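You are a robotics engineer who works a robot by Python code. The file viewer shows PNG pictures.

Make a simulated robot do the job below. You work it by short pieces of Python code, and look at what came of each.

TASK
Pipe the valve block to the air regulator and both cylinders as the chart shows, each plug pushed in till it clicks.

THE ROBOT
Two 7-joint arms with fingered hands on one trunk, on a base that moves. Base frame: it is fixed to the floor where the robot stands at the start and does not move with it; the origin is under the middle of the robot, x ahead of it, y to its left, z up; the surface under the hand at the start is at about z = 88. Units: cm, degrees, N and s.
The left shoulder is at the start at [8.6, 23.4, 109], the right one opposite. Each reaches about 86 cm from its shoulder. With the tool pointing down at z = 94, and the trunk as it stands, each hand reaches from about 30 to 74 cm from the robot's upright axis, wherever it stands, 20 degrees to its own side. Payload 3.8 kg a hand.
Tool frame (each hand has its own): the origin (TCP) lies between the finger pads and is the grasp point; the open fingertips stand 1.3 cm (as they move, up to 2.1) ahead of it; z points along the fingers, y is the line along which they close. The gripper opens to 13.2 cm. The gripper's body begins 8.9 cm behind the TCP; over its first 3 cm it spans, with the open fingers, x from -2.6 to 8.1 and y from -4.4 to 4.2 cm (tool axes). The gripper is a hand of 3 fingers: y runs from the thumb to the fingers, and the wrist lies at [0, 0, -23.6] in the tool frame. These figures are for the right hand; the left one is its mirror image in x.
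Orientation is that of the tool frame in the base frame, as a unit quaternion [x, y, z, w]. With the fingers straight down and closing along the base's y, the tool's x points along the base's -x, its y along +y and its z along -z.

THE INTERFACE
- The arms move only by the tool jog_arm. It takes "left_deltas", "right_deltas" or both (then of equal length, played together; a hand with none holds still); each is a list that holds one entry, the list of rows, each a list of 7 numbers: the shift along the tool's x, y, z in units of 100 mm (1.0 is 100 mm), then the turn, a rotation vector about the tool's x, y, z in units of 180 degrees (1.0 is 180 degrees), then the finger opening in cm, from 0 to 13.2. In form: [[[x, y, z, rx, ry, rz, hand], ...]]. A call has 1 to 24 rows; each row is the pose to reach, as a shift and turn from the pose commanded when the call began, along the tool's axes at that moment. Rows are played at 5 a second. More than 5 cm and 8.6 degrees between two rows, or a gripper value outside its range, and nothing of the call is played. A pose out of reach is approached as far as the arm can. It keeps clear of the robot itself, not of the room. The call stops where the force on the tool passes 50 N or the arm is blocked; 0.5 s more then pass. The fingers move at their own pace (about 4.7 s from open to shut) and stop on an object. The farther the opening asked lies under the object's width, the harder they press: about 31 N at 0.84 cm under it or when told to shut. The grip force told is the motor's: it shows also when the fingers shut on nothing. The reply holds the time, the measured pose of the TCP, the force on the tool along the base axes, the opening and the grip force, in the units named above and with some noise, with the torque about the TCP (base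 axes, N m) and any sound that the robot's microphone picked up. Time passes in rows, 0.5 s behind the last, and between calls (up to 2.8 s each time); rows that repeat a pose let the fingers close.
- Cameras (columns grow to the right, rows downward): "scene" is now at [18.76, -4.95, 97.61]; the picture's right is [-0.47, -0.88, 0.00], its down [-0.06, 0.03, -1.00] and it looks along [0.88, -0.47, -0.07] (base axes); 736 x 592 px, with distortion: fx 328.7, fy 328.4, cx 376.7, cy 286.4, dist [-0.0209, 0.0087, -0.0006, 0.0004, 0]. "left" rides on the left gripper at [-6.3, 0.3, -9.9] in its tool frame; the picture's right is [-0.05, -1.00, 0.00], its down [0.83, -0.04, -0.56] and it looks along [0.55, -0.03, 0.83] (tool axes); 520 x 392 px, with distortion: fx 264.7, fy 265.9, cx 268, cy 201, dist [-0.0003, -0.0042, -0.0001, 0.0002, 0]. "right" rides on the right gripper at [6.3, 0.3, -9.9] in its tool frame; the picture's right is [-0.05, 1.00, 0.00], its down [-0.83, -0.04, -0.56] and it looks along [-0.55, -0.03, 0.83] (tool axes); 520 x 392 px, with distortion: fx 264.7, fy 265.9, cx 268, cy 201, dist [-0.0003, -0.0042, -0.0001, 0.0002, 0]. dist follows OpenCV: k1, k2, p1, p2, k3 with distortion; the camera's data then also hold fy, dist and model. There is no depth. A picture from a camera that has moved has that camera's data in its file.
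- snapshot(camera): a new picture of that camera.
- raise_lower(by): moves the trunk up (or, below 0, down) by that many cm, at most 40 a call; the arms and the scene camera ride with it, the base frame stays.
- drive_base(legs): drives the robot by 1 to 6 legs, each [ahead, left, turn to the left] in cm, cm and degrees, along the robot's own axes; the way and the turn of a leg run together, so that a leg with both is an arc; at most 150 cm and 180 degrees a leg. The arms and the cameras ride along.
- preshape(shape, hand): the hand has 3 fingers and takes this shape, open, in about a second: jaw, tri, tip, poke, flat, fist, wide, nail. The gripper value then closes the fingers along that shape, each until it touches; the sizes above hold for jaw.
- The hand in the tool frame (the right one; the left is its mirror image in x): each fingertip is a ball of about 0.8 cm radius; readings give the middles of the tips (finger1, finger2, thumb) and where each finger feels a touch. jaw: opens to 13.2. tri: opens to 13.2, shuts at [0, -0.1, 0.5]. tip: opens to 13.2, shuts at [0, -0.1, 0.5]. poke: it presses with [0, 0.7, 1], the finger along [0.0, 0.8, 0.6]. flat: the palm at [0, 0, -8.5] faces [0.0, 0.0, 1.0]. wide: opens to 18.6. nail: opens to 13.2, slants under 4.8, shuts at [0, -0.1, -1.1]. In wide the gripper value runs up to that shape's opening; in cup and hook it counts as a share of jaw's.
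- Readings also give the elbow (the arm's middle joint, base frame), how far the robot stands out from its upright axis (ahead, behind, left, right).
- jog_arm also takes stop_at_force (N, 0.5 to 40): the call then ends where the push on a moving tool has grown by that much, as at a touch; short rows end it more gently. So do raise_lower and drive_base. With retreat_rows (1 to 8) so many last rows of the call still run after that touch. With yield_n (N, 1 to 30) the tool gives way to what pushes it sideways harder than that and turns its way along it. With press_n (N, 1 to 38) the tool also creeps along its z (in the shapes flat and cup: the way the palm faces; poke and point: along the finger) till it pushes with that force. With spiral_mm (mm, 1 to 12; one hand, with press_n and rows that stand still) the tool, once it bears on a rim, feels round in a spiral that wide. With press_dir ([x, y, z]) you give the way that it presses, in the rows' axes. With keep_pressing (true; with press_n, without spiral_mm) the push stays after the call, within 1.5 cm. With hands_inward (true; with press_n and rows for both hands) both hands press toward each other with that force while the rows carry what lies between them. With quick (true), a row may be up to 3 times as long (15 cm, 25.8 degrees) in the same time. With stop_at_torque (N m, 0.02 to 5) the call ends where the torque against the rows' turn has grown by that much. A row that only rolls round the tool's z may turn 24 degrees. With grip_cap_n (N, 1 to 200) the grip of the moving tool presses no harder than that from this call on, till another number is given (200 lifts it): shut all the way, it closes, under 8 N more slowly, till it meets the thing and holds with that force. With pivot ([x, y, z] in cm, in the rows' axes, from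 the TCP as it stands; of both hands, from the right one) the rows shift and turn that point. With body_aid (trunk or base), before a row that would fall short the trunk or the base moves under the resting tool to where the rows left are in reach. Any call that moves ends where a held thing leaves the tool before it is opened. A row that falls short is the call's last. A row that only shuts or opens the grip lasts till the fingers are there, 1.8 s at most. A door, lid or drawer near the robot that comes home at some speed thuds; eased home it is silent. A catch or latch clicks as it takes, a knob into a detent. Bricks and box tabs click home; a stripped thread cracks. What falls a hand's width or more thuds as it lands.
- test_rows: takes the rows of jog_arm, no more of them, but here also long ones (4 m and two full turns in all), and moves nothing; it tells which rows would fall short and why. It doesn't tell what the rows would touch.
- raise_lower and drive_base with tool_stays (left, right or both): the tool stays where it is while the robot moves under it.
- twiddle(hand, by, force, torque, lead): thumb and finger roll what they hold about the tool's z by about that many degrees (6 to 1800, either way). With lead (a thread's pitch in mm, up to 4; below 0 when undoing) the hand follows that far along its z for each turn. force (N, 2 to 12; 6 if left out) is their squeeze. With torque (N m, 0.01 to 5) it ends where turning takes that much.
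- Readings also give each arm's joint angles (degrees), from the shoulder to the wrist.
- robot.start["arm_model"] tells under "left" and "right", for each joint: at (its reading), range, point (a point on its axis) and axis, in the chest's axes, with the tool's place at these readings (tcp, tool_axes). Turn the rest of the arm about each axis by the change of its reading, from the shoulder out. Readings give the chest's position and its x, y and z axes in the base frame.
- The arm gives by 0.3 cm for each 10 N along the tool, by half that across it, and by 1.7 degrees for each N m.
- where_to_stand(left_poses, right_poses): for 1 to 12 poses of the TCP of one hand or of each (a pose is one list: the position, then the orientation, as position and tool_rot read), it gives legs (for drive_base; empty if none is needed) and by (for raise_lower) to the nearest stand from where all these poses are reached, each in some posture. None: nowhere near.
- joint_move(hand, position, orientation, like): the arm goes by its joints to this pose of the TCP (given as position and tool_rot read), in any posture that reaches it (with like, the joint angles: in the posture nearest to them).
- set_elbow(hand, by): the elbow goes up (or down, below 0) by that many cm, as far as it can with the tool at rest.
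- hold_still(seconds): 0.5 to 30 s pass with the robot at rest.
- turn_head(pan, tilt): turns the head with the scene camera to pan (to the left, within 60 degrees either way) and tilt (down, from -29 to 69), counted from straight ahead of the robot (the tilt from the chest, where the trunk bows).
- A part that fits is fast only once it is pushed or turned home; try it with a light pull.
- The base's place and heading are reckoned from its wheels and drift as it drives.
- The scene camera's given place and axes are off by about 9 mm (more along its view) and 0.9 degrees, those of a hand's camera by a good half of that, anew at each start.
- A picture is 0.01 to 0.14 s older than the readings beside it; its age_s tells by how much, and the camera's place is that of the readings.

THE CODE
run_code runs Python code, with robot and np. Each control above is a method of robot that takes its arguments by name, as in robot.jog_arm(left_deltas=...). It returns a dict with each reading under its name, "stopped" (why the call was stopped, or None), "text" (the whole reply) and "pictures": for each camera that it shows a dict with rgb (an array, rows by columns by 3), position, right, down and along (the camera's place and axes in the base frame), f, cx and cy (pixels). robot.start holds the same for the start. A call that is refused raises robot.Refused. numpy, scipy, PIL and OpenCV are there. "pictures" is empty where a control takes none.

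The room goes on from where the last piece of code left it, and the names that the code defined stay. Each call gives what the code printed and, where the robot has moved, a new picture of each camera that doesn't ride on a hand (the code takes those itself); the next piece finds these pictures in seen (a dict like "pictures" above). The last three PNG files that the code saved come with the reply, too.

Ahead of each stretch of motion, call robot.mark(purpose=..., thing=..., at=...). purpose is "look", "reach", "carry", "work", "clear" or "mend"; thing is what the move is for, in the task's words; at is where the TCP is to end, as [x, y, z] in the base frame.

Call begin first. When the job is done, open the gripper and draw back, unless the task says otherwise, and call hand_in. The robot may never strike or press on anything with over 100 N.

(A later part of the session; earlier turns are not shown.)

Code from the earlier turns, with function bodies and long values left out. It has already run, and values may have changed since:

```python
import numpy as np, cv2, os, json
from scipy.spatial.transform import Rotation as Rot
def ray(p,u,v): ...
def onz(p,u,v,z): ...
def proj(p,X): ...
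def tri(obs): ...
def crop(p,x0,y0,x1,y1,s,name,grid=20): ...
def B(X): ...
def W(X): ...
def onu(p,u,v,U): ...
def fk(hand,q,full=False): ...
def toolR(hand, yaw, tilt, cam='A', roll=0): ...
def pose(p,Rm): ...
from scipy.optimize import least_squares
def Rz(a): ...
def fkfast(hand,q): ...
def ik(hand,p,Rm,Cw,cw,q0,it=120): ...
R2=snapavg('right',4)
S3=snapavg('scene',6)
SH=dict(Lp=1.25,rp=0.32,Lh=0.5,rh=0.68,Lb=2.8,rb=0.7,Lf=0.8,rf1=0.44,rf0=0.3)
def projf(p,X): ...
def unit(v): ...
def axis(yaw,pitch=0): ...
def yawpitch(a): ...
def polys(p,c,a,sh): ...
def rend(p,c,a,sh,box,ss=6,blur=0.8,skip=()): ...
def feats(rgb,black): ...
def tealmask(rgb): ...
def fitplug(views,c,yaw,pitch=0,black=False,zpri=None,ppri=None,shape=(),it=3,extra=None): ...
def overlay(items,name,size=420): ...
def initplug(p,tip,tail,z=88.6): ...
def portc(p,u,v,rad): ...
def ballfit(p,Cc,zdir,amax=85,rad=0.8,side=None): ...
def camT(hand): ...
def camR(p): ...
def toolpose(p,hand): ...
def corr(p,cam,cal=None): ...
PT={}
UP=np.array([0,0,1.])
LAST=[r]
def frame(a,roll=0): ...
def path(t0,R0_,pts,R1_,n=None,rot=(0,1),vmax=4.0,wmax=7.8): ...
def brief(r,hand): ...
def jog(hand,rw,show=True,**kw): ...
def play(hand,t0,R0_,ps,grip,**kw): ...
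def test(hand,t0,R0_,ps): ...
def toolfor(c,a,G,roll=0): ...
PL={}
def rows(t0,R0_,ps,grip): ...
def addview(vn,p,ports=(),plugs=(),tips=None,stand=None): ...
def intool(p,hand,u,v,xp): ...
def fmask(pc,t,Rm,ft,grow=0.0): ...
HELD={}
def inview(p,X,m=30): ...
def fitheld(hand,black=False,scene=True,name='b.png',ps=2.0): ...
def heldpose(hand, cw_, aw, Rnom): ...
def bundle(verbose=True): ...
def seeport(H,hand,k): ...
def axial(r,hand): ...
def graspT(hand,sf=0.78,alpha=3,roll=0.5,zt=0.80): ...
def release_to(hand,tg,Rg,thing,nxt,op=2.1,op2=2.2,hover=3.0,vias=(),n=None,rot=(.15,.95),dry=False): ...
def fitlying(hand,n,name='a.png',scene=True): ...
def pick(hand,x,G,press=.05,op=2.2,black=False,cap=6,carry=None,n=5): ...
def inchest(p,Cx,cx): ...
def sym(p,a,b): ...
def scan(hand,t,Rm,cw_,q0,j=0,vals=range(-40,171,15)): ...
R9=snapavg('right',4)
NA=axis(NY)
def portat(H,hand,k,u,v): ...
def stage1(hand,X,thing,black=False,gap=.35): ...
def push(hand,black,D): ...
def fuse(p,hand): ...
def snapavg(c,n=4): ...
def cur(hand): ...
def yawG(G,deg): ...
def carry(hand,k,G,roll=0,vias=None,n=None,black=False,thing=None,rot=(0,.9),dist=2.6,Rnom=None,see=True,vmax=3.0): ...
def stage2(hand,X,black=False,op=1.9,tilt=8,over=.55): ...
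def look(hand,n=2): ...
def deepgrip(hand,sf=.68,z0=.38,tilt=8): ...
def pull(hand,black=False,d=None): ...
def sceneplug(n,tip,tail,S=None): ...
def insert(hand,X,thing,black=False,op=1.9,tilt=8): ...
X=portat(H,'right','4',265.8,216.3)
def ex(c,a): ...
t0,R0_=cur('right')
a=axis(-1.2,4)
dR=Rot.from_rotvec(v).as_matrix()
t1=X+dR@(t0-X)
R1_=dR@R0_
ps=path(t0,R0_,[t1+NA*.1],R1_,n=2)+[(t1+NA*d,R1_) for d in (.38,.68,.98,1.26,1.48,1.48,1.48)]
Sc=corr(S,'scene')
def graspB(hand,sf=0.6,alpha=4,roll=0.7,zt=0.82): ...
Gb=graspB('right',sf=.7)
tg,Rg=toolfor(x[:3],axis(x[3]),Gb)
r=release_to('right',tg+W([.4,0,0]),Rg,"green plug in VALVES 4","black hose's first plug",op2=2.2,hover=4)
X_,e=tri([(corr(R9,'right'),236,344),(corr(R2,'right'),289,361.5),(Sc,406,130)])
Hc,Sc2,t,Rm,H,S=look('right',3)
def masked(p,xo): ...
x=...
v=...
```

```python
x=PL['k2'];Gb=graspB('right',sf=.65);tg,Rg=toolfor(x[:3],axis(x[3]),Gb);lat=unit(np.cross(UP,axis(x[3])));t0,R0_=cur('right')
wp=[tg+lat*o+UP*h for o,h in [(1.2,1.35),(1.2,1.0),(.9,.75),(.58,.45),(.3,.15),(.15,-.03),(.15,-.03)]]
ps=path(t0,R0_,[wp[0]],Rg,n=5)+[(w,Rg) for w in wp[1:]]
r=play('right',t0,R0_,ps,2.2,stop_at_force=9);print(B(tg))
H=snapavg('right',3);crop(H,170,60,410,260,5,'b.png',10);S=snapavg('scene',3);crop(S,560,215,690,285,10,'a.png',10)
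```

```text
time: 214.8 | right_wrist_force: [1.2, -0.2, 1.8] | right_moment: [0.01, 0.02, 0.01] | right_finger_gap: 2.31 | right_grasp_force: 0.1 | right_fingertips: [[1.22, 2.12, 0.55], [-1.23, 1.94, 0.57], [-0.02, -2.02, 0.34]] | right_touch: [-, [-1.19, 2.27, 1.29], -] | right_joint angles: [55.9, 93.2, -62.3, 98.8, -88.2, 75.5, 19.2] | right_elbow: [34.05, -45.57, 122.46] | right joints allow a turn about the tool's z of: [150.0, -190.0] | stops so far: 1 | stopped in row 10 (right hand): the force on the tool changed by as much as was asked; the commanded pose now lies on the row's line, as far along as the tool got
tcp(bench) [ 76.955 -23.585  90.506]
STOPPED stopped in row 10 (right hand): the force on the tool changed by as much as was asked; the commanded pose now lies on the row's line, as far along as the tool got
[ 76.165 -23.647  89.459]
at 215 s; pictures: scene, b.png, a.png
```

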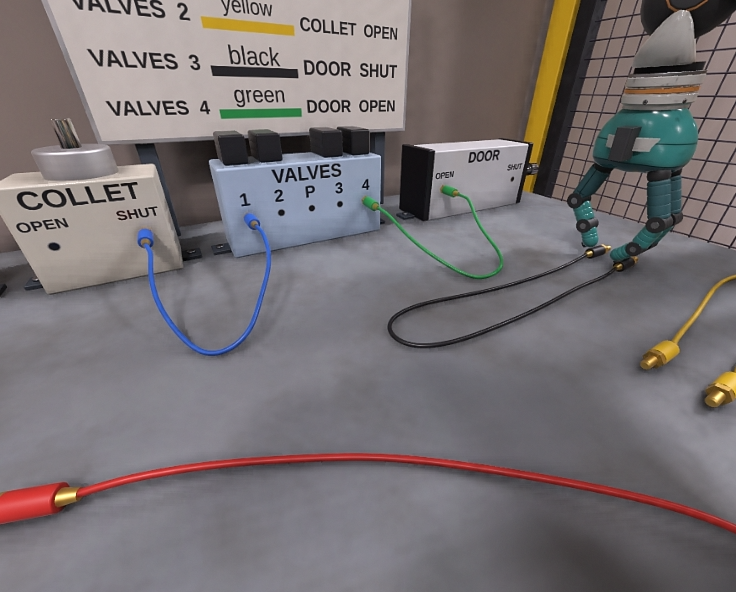

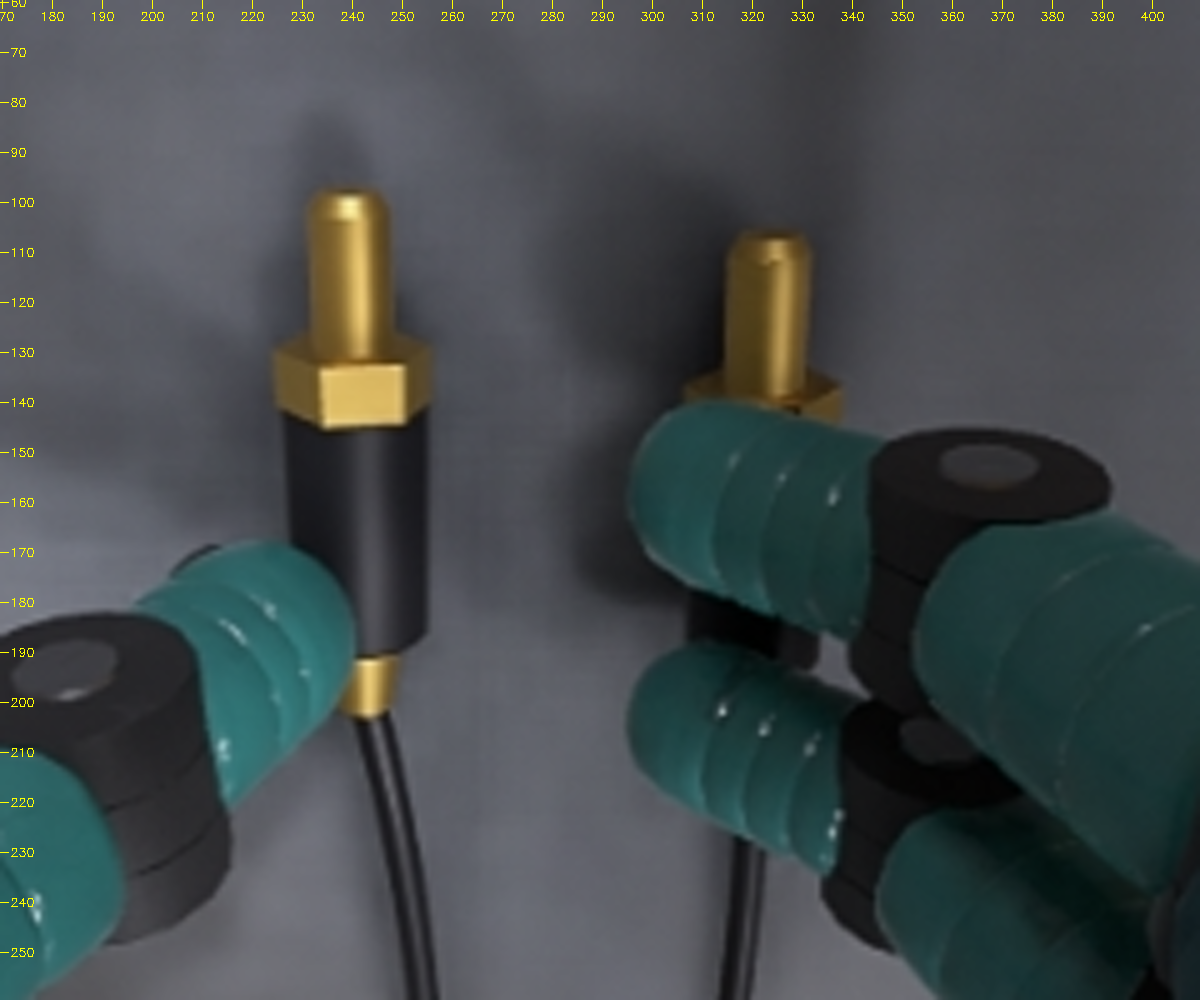

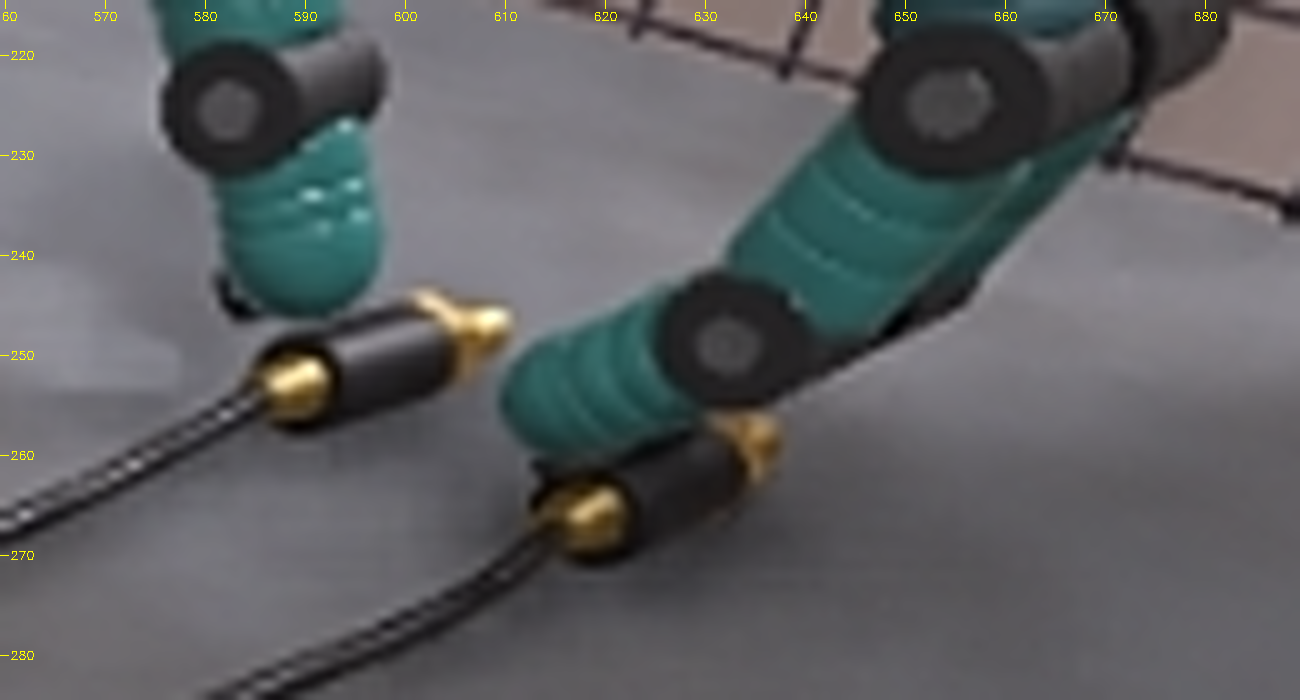

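```python
Hc,Sc2,t,Rm,H,S=look('right',2)
c,yw=initplug(Hc,(239,97),(243,200),88.64);x=fitplug([Hc],c,yw,black=False,zpri=(88.64,.002),ppri=(0,.05),it=4);PL['k2']=x;print(B(x[:3]),x[3:])
tg,Rg=toolfor(x[:3],axis(x[3]),Gb);t0,R0_=cur('right');t1=tg+lat*.15;t1[2]=t0[2]+.1
r=play('right',t0,R0_,path(t0,R0_,[t1],Rg,n=3),2.1)
def fitlying(hand,n,name='a.png',black=False):
    Hc,Sc,t,Rm,H,S=look(hand);x0=PL[n]
    x=fitplug([Hc],x0[:3],x0[3],black=black,zpri=(88.64,.002),ppri=(0,.1),it=4);print(n,B(x[:3]),x[3:],'moved',B(x[:3]-x0[:3]),round(x[3]-x0[3],1))
    overlay([(Hc,x)]+([(Sc,x)] if inview(Sc,x[:3]) else []),name,500);crop(H,60,0,460,300,2,'b.png',0);return x
x=fitlying('right','k2')
```

```text
[ 78.103 -25.752  88.64 ] [-93.219   0.012]
time: 216.8 | right_wrist_force: [0.1, -0.8, 0.6] | right_moment: [-0.03, -0.02, 0.03] | right_finger_gap: 2.01 | right_grasp_force: 0.1 | right_fingertips: [[1.16, 1.82, 0.47], [-1.22, 1.89, 0.47], [-0.02, -1.89, 0.38]] | right_joint angles: [56.9, 91.0, -62.1, 95.1, -88.2, 76.7, 21.9] | right_elbow: [35.12, -46.06, 121.74] | right joints allow a turn about the tool's z of: [150.0, -190.0] | stops so far: 1
tcp(bench) [ 78.345 -23.989  90.526]
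k2 [ 78.135 -25.844  88.64 ] [-92.721   0.089] moved [ 0.032 -0.091 -0.   ] 0.5
at 217 s; pictures: scene, a.png, b.png
```

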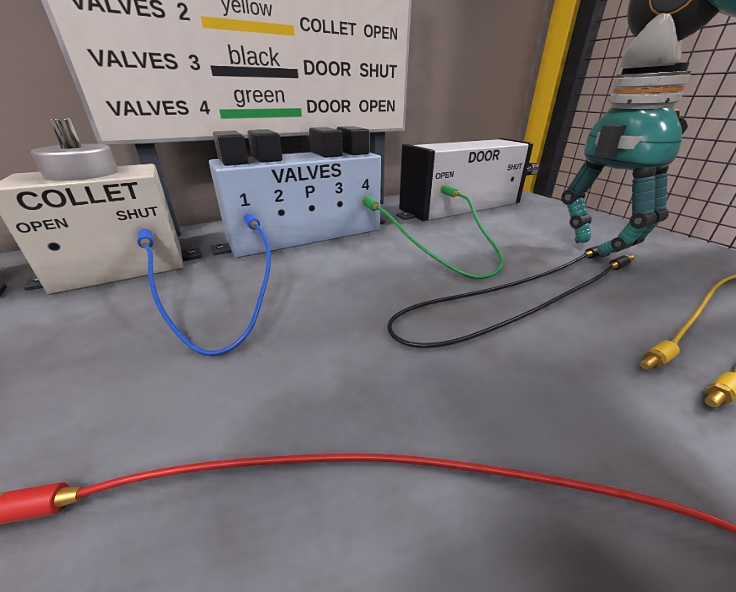

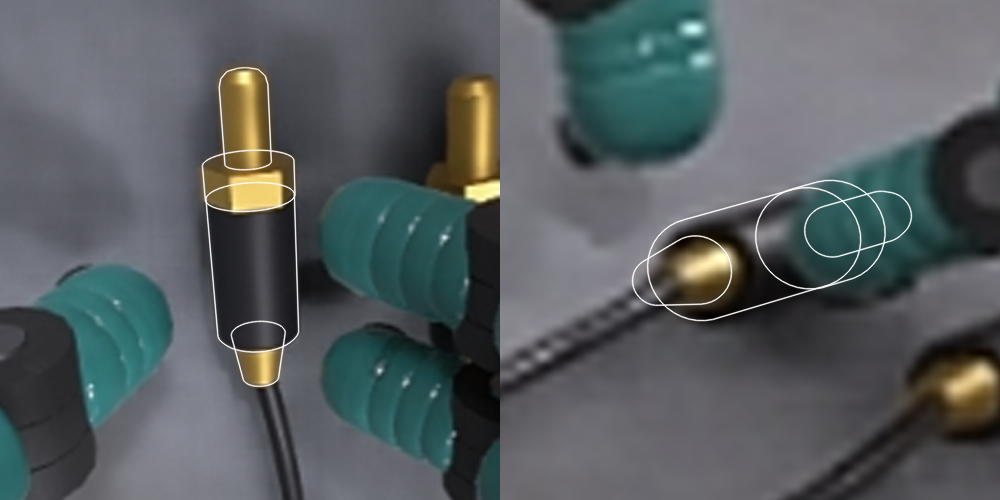

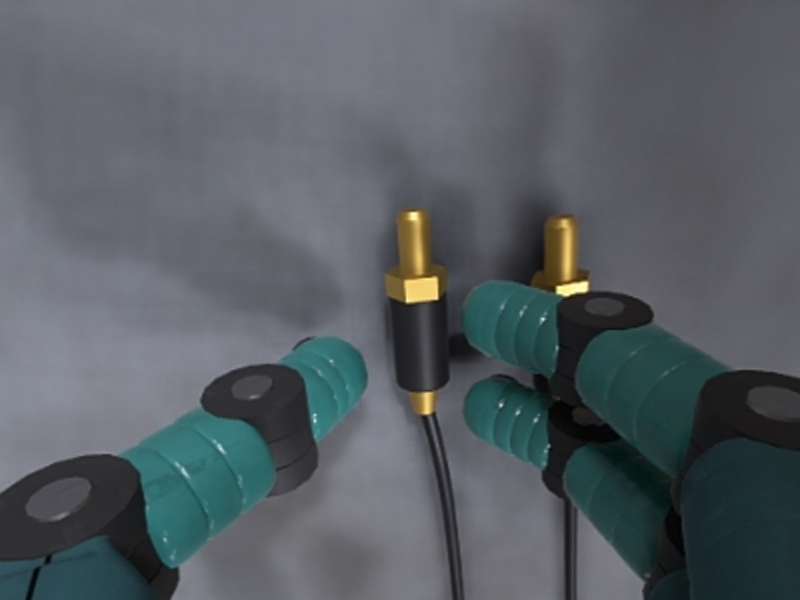

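```python
def pick(hand,x,G,press=.07,op=2.2,black=False,cap=7,carry=None,n=5,shift=0):
    c=x[:3].copy();c[2]=88.64;tg,Rg=toolfor(c,axis(x[3]),G);tg=tg+shift;t0,R0_=cur(hand);h=t0[2]-tg[2]
    ps=path(t0,R0_,([tg+UP*max(1.4,h*.5)] if h>1.8 else [])+[tg-UP*press],Rg,n=n,rot=(0,.5))
    r=play(hand,t0,R0_,ps+[ps[-1]]*2,[op]*(len(ps)+1)+[0.0],grip_cap_n=cap)
    HELD[hand]=(Rg.T@(c-tg)+[0,0,.03],Rg.T@axis(x[3]))
    if r[hand+'_grasp_force']<3 or not .5<r[hand+'_finger_gap']<1.4 or r[hand+'_position'][2]>89.75: print('NO GRIP');return r
    robot.mark(purpose="carry",thing=carry[0],at=[float(v) for v in carry[1]])
    t0,R0_=cur(hand);r=play(hand,t0,R0_,path(t0,R0_,[t0+UP*1.8],R0_,n=3),0.0)
    x,H,S=fitheld(hand,black=black,scene=False);crop(H,170,70,370,240,4,'a.png');return r
Gb=graspB('right',sf=.72);ti,Ri=toolfor(PT['3'],NA,Gb,-5)
r=pick('right',x,yawG(Gb,-2),op=2.1,carry=("black hose's first plug to VALVES 3",ti),n=3,shift=lat*.08)
```

```text
time: 219.3 | right_wrist_force: [-2.3, 1.0, 3.2] | right_mean force: [-2.09, 1.01, 4.83] | right_moment: [0.07, 0.01, 0.04] | right_finger_gap: 0.75 | right_grasp_force: 6.7 | right_fingertips: [[1.12, 1.06, 0.48], [-1.18, 1.16, 0.65], [0.03, -1.22, 0.41]] | right_touch: [[1.06, 0.46, 0.66], [-1.16, 0.9, 1.08], [0.17, -0.54, 0.62]] | right_joint angles: [56.2, 90.3, -62.5, 94.9, -88.9, 76.2, 23.5] | right_elbow: [35.27, -45.87, 121.18] | right joints allow a turn about the tool's z of: [140.0, -190.0] | stops so far: 1
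tcp(bench) [ 78.088 -23.851  89.559]
time: 220.4 | right_wrist_force: [-0.3, 0.1, -1.2] | right_moment: [-0.03, 0.01, 0.01] | right_finger_gap: 0.72 | right_grasp_force: 5.0 | right_fingertips: [[1.12, 1.06, 0.48], [-1.23, 1.07, 0.58], [-0.02, -1.29, 0.4]] | right_touch: [[1.07, 0.44, 0.77], [-0.78, 0.65, 0.68], [0.11, -0.53, 0.63]] | right_joint angles: [57.3, 91.3, -61.6, 95.5, -88.1, 77.9, 23.3] | right_elbow: [35.09, -45.56, 122.16] | right joints allow a turn about the tool's z of: [140.0, -190.0] | stops so far: 1
tcp(bench) [ 78.283 -23.904  91.174]
held: shoulder [ 78.363 -25.992  90.351] yaw,pitch [-87.759   0.622] in tool [ 2.012 -0.259  0.965] [ 0.991 -0.12   0.058]
at 220 s; pictures: scene, b.png, a.png
```

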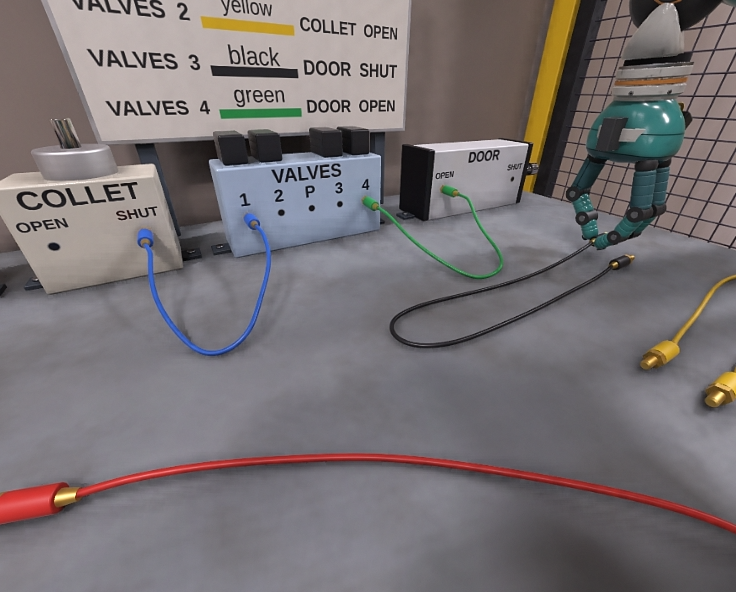

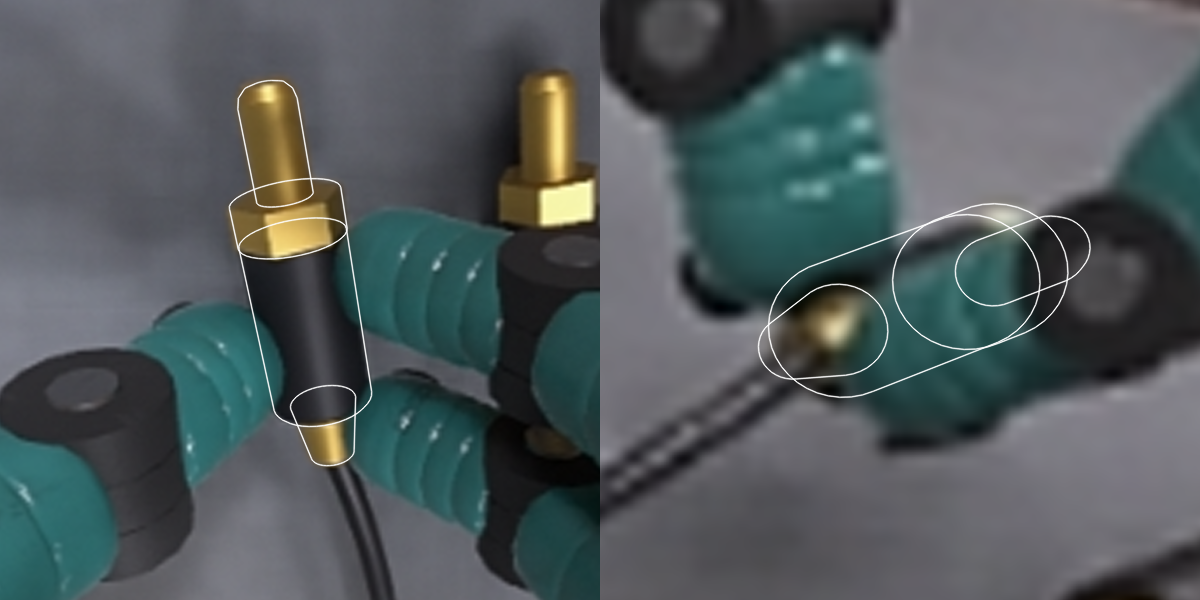

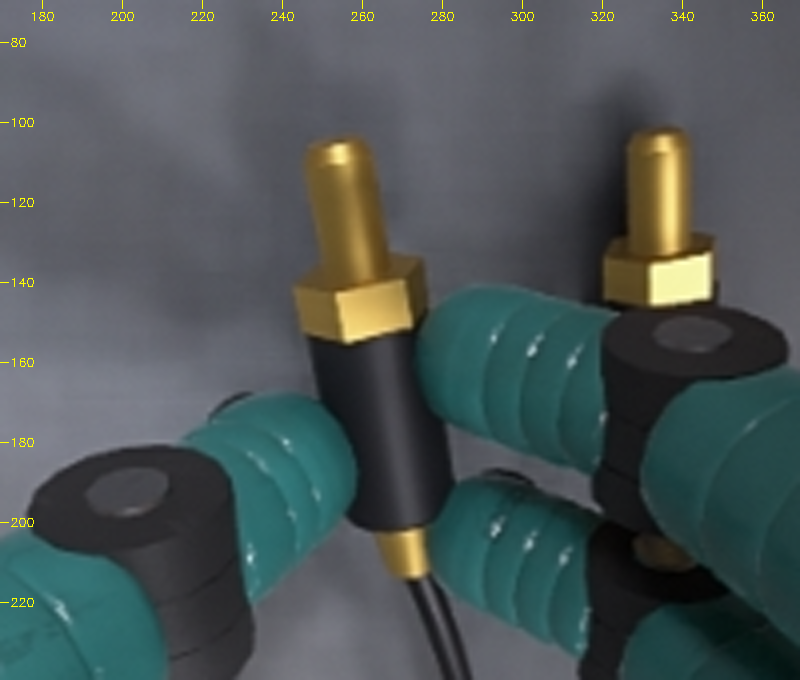

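```python
H,_=carry('right','3',Gb,-5,[[79.5,-14,94.5],[84.5,-1,95],[90,2.2,94.3]],n=18,thing="black hose's first plug to VALVES 3",rot=(0,.85),dist=3.3,see=False)
S=snapavg('scene',5);Sc=corr(S,'scene');crop(S,300,170,400,240,12,'a.png',10)
for k in ['2','P','CO']:
    u,v=projf(Sc,PT[k])[0];print(k,np.array(portc(S,u,v,6)[:2])-[u,v])
print(B(PT['3']))
```

```text
18 every row is in reach
time: 224.9 | right_wrist_force: [-0.2, 0.3, -0.1] | right_moment: [-0.01, 0.02, -0.03] | right_finger_gap: 0.67 | right_grasp_force: 4.5 | right_fingertips: [[1.12, 1.06, 0.48], [-1.22, 1.14, 0.65], [-0.02, -1.29, 0.4]] | right_touch: [[1.11, 0.49, 0.76], [-0.9, 0.63, 0.63], [0.02, -0.61, 0.68]] | right_joint angles: [81.1, 49.6, -66.6, 77.0, -100.2, 91.2, -40.2] | right_elbow: [57.75, -39.06, 117.27] | right joints allow a turn about the tool's z of: [220.0, -130.0] | stops so far: 1
tcp(bench) [93.672  2.831 93.666]
aim [93.722  2.627 93.844]
held: shoulder [95.749  2.801 92.834] yaw,pitch [1.401 0.564] in tool [ 2.004 -0.302  0.949] [ 0.988 -0.145  0.046]
2 [-0.241  0.111]
P [-0.157  0.099]
CO [0.193 0.119]
[99.103  2.553 93.002]
at 225 s; pictures: scene, b.png, a.png
```

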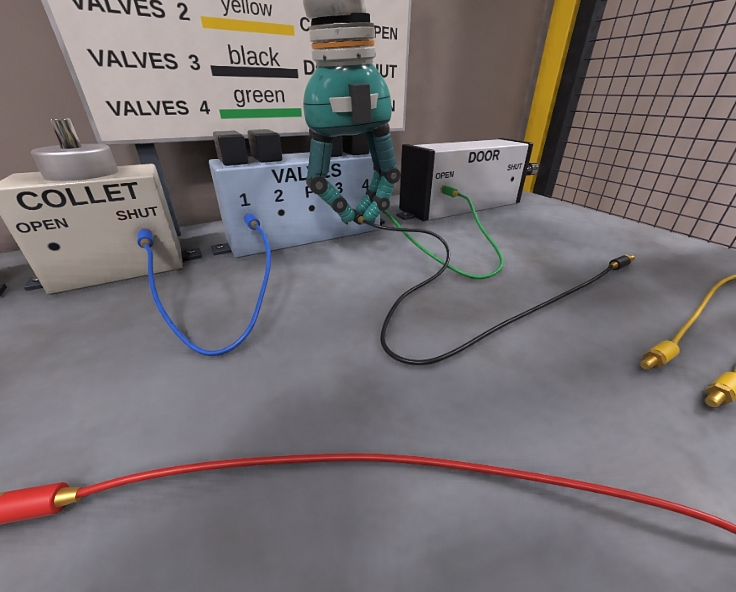

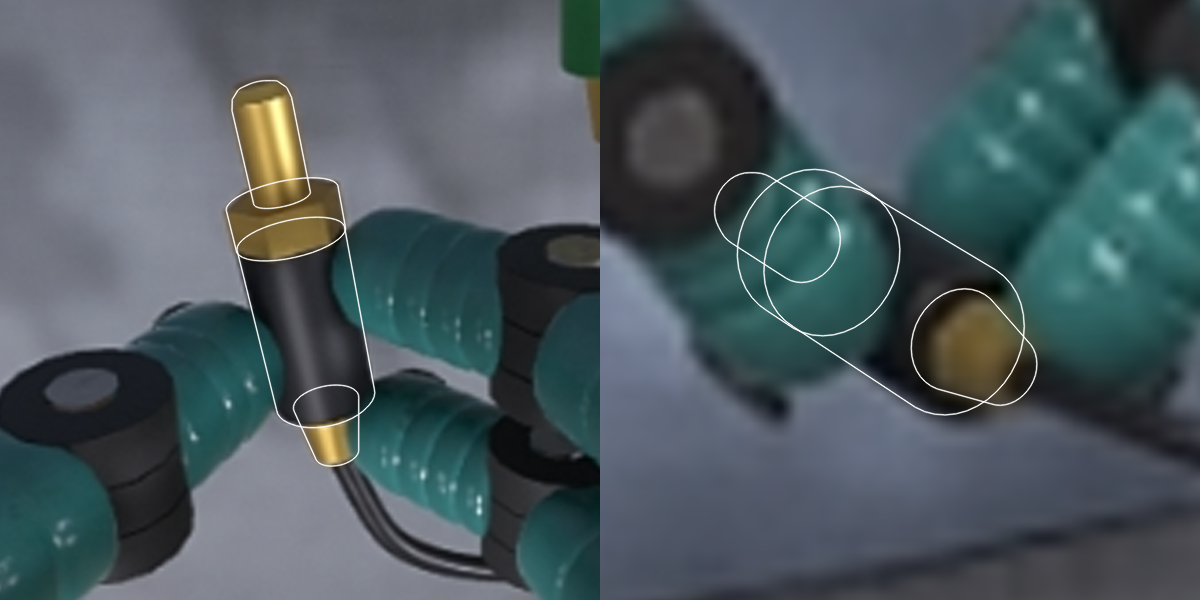

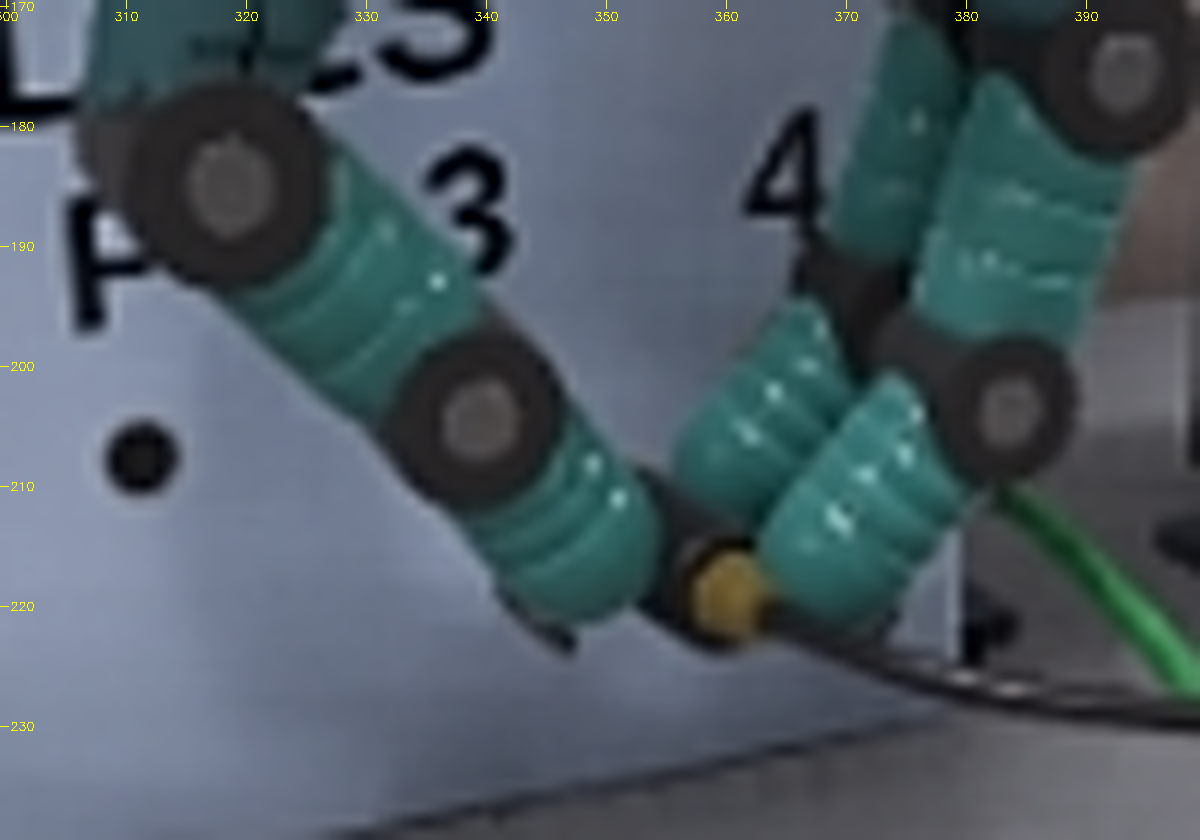

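```python
def stage1B(hand,X,thing,gap=.55):
    t0,R0_=cur(hand);t1,R1_=heldpose(hand,X-NA*1.7,NA,R0_);D=1.7-gap
    ps=path(t0,R0_,[t1],R1_,n=4)+[(t1+NA*D*f,R1_) for f in (.25,.5,.75,1,1,1)]
    robot.mark(purpose="work",thing=thing,at=(t1+NA*1.7).tolist())
    r=play(hand,t0,R0_,ps,0.0,stop_at_force=12);print('force',axial(r,hand));return showB(hand,X)
def showB(hand,X):
    Hc,Sc,t,Rm,H,S=look(hand);S=snapavg('scene',4);Sc=corr(S,'scene');c0,a0=HELD[hand];x=np.r_[t+Rm@c0,yawpitch(Rm@a0)];print('if no slip: shoulder',B(x[:3]),'gap',(X-x[:3])@NA)
    overlay([(Hc,x),(Sc,x)],'b.png',600);return x,H,S
X=PT['3'].copy();x,H,S=stage1B('right',X,"push the black plug into VALVES 3")
crop(S,300,170,400,240,10,'a.png',10)
```

```text
time: 227.3 | right_wrist_force: [-4.0, 1.9, 0.1] | right_mean force: [-3.44, 1.61, 0.33] | right_moment: [0.03, 0.01, 0.0] | right_finger_gap: 0.65 | right_grasp_force: 6.5 | right_fingertips: [[1.19, 0.95, 0.49], [-1.18, 1.04, 0.58], [-0.05, -1.21, 0.39]] | right_touch: [[0.93, 0.36, 0.75], [-0.85, 0.55, 0.8], [0.13, -0.63, 0.74]] | right_joint angles: [83.4, 45.0, -67.3, 66.0, -100.3, 91.4, -45.2] | right_elbow: [60.1, -37.14, 117.96] | right joints allow a turn about the tool's z of: [220.0, -120.0] | stops so far: 1
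tcp(bench) [96.344  2.549 93.913]
force [-3.796  0.125  0.33 ]
if no slip: shoulder [98.414  2.482 93.066] gap 0.6889471588074843
at 227 s; pictures: scene, b.png, a.png
```

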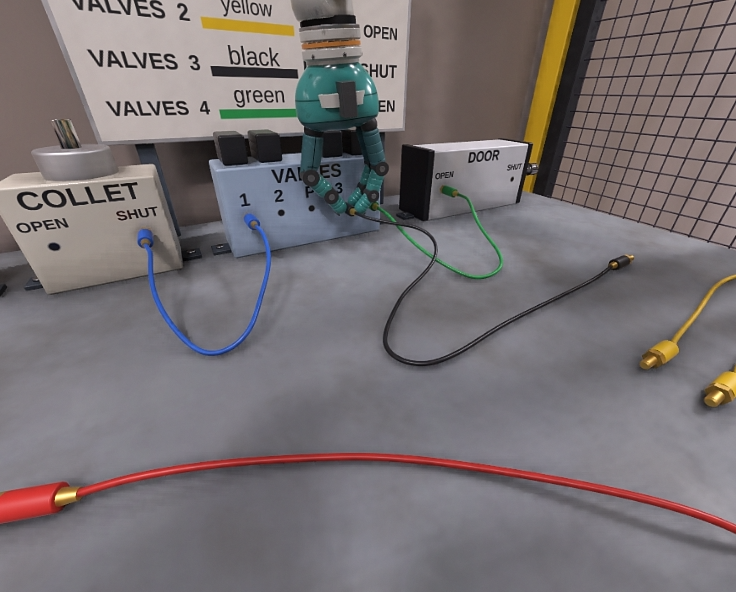

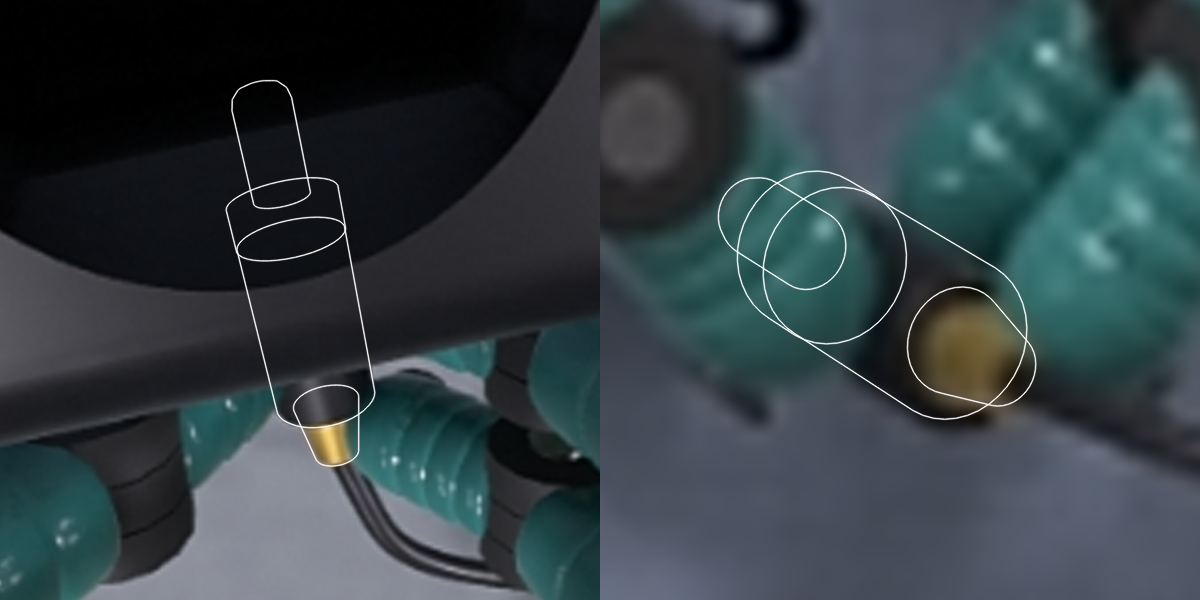

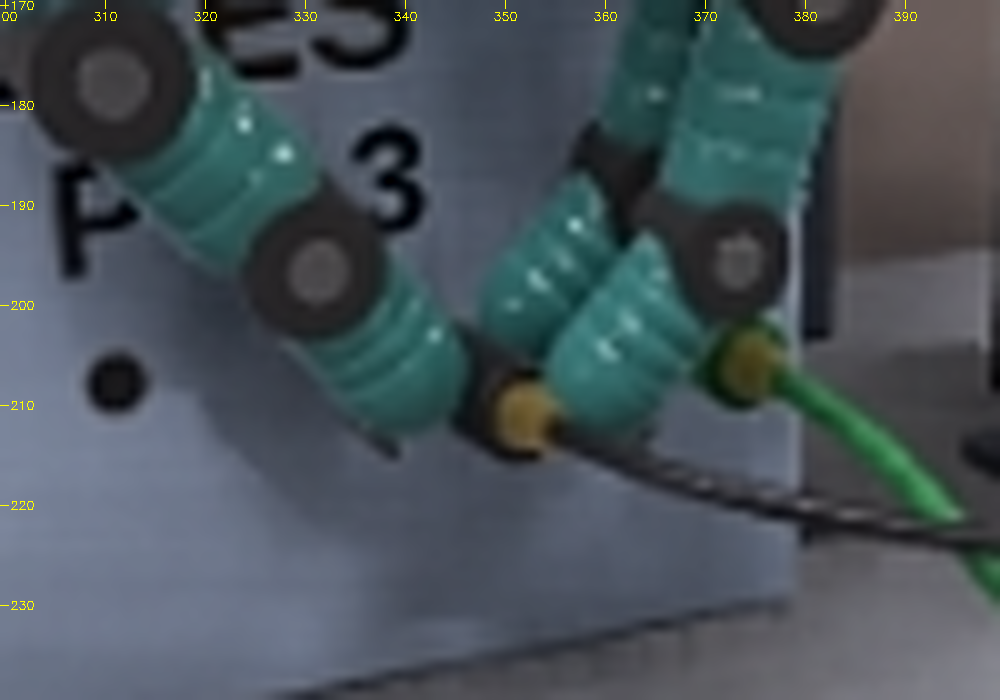

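```python
def stage2B(hand,X,gap,op=1.8,tilt=5,over=.55):
    t0,R0_=cur(hand);F=axial(LAST[0],hand);t0c=t0-W(F*[.043,0,0]);dg=deepgrip('left',tilt=tilt);HELD[hand]=dg
    t1,R1_=heldpose(hand,X-NA*gap,NA,R0_);ps=[(t0,R0_)]*2+path(t0,R0_,[t1],R1_,n=3);ps+=[ps[-1]]
    r=play(hand,t0c,R0_,ps,[0.0,op,op,op,op,0.2],grip_cap_n=25)
    if r[hand+'_grasp_force']<15 or not .65<r[hand+'_finger_gap']<1.3 or np.abs(axial(r,hand)).max()>4: print('CHECK GRIP');showB(hand,X);return r
    t0,R0_=cur(hand);D=gap+over;r=play(hand,t0,R0_,[(t0+NA*D*f,R0_) for f in (.2,.42,.64,.84,1,1,1)],0.2,stop_at_force=28);print('force',axial(r,hand))
    if 'snap' in r['text'] and not r['stopped']:
        d=-axial(r,hand)[0]*.043+.3;t0,R0_=cur(hand)
        r=jog(hand,rows(t0,R0_,[(t0-NA*d*f,R0_) for f in (.5,1,1,1)],0.2),show=False);print('pull',axial(r,hand),r.get('heard'),r['stopped'])
    x,H,S=showB(hand,X);return r
r=stage2B('right',X,.7)
```

```text
time: 230.4 | right_wrist_force: [-1.7, 0.0, 0.4] | right_moment: [-0.04, 0.01, -0.01] | right_finger_gap: 0.94 | right_grasp_force: 24.9 | right_fingertips: [[1.26, 1.2, 0.49], [-1.18, 1.19, 0.55], [0.05, -1.08, 0.26]] | right_touch: [[1.23, 0.74, 0.55], [-0.87, 0.83, 0.52], [-0.04, -0.59, 0.41]] | right_joint angles: [82.3, 46.4, -67.3, 69.1, -101.1, 89.0, -48.8] | right_elbow: [59.3, -37.58, 117.51] | right joints allow a turn about the tool's z of: [240.0, -120.0] | stops so far: 1
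tcp(bench) [96.386  2.633 93.377]
time: 232.0 | right_wrist_force: [-20.1, 7.8, 3.0] | right_mean force: [-19.16, 8.01, 1.68] | right_moment: [0.02, 0.13, -0.04] | right_finger_gap: 0.91 | right_grasp_force: 25.1 | right_fingertips: [[1.26, 1.2, 0.49], [-1.18, 1.19, 0.55], [0.05, -1.08, 0.26]] | right_touch: [[1.17, 0.61, 0.65], [-0.93, 0.85, 0.63], [0.0, -0.61, 0.51]] | right_joint angles: [83.0, 44.7, -67.6, 65.3, -100.7, 89.4, -50.9] | right_elbow: [60.06, -36.94, 117.43] | right joints allow a turn about the tool's z of: [230.0, -120.0] | stops so far: 1
tcp(bench) [96.813  2.671 93.397]
force [-20.766  -0.186   1.68 ]
if no slip: shoulder [98.699  2.615 92.99 ] gap 0.4035935880719836
at 232 s; pictures: scene, b.png
```

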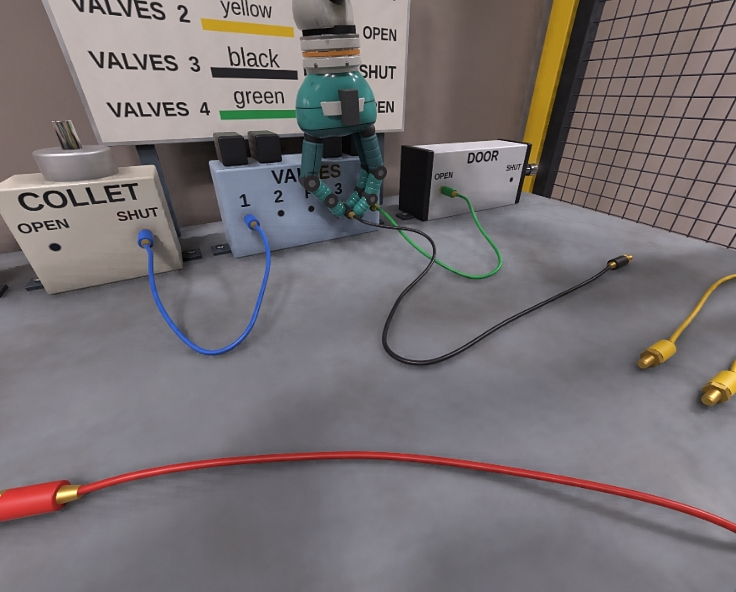

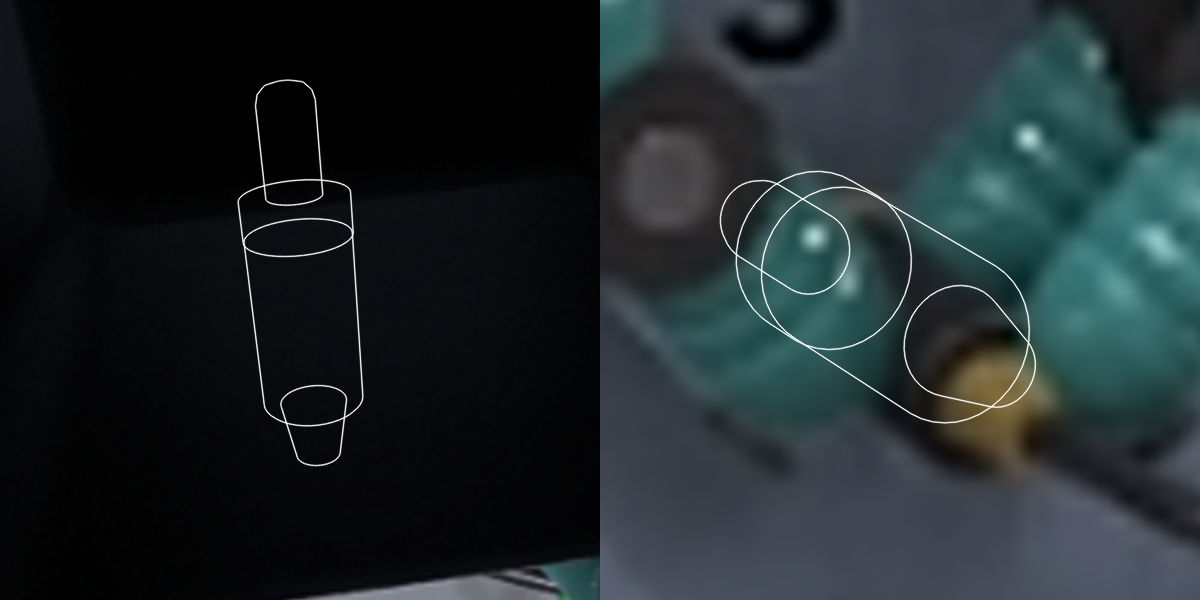

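```python
t0,R0_=cur('right');robot.mark(purpose="mend",thing="black plug cocked in VALVES 3: level it",at=t0.tolist())
r=jog('right',rows(t0,R0_,[(t0-NA*d,R0_) for d in (.45,.85,.85,.85)],0.2));print(axial(r,'right'))
x,H,S=showB('right',X)
def tailfit(S,X,gap,u,v):
    Sc=corr(S,'scene');f=S['rgb'].astype(float);yy,xx=np.mgrid[int(v)-7:int(v)+8,int(u)-7:int(u)+8];w=np.clip((f[...,0]-f[...,2])[yy,xx]-15,0,40);uv=np.array([(w*xx).sum(),(w*yy).sum()])/w.sum()
    s=least_squares(lambda q:projf(Sc,X-axis(*q)*(gap+3.1))[0]-uv,[0,0]);print('ferrule',uv,'gap',gap,'yaw,pitch',s.x);return s.x
for g in (.4,.55): q=tailfit(S,X,g,352,214)
print('green ref');tailfit(S,PT['4'],0,374,205)
crop(S,300,170,400,240,10,'a.png',10)
```

```text
time: 233.0 | right_wrist_force: [-5.0, 0.9, 0.0] | right_mean force: [-4.77, 0.69, 0.17] | right_moment: [-0.01, 0.07, -0.06] | right_finger_gap: 0.9 | right_grasp_force: 24.7 | right_fingertips: [[1.26, 1.2, 0.49], [-1.18, 1.19, 0.55], [0.05, -1.08, 0.26]] | right_touch: [[1.19, 0.57, 0.6], [-0.97, 0.88, 0.62], [-0.02, -0.58, 0.68]] | right_joint angles: [82.7, 45.7, -67.4, 67.5, -101.0, 89.1, -49.6] | right_elbow: [59.48, -37.68, 117.65] | right joints allow a turn about the tool's z of: [240.0, -120.0] | stops so far: 1
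tcp(bench) [96.711  2.688 93.429]
[-4.656 -1.245  0.17 ]
if no slip: shoulder [98.601  2.633 93.042] gap 0.5012140405591595
ferrule [351.289 213.489] gap 0.4 yaw,pitch [1.199 6.182]
ferrule [351.289 213.489] gap 0.55 yaw,pitch [-0.029  5.026]
green ref
ferrule [375.379 206.068] gap 0 yaw,pitch [-3.003  0.67 ]
at 233 s; pictures: scene, b.png, a.png
```

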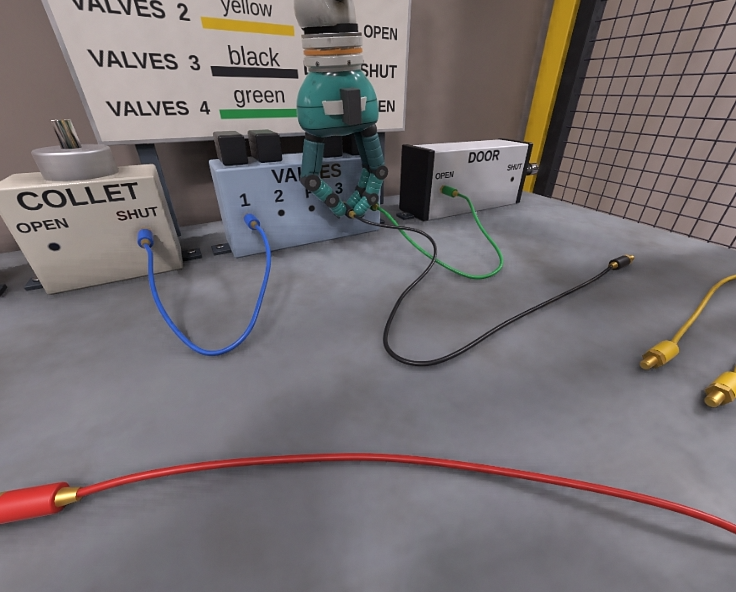

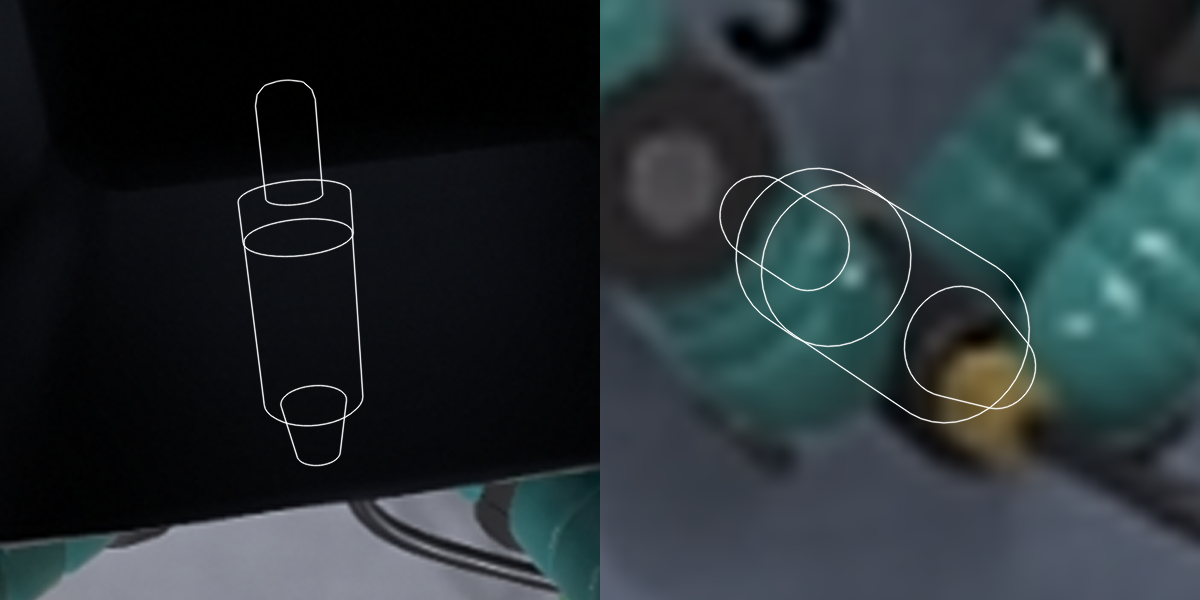

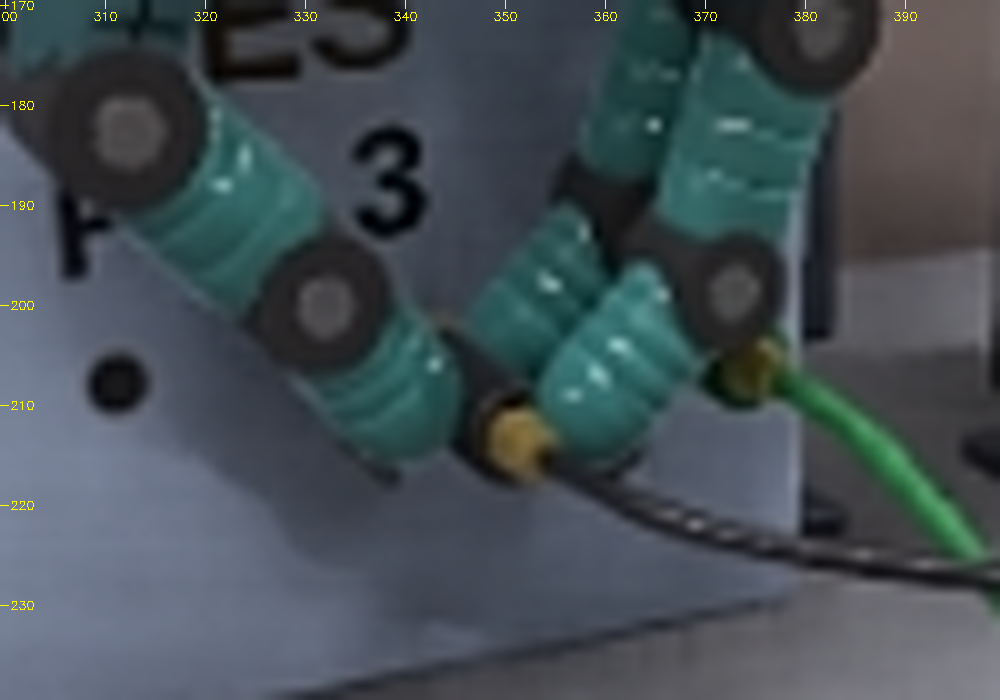

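```python
t0,R0_=cur('right');t0c=t0+NA*.2;dg=deepgrip('left',tilt=7,z0=.3);HELD['right']=dg;aw=axis(0,5)
Rn=Rot.from_rotvec(NA*np.radians(-4)).as_matrix()@R0_
t1,R1_=heldpose('right',X-aw*.55,aw,Rn);t2,R2_=heldpose('right',X-NA*.55,NA,R1_);print(B(t1-t0),B(t2-t0))
ps=[(t0,R0_)]*2+path(t0,R0_,[t1],R1_,n=3);ps+=[ps[-1]]+path(t1,R1_,[t2],R2_,n=2)+[(t2,R2_)]*2
r=play('right',t0c,R0_,ps,[0.2,1.8,1.8,1.8,1.8]+[0.2]*5,grip_cap_n=25);print(axial(r,'right'))
x,H,S=showB('right',X);q=tailfit(S,X,.55,351,212);crop(S,300,170,400,240,10,'a.png',10)
```

```text
[-0.071 -0.085 -0.347] [-0.055 -0.086 -0.133]
time: 236.7 | right_wrist_force: [-1.8, 0.3, -1.2] | right_mean force: [-1.37, 0.27, -1.35] | right_moment: [0.0, -0.06, -0.05] | right_finger_gap: 0.8 | right_grasp_force: 24.9 | right_fingertips: [[1.26, 1.2, 0.49], [-1.2, 1.17, 0.51], [0.05, -1.08, 0.26]] | right_touch: [[1.09, 0.69, 0.39], [-0.89, 0.61, 0.29], [0.08, -0.48, 0.25]] | right_joint angles: [83.1, 46.1, -69.5, 71.6, -104.8, 89.1, -46.5] | right_elbow: [59.45, -37.32, 117.63] | right joints allow a turn about the tool's z of: [240.0, -120.0] | stops so far: 1
tcp(bench) [96.581  2.553 93.266]
[-1.366 -0.292 -1.35 ]
if no slip: shoulder [98.477  2.509 92.972] gap 0.6251105588678311
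ferrule [352.532 208.331] gap 0.55 yaw,pitch [ 2.736 -4.663]
at 237 s; pictures: scene, b.png, a.png
```

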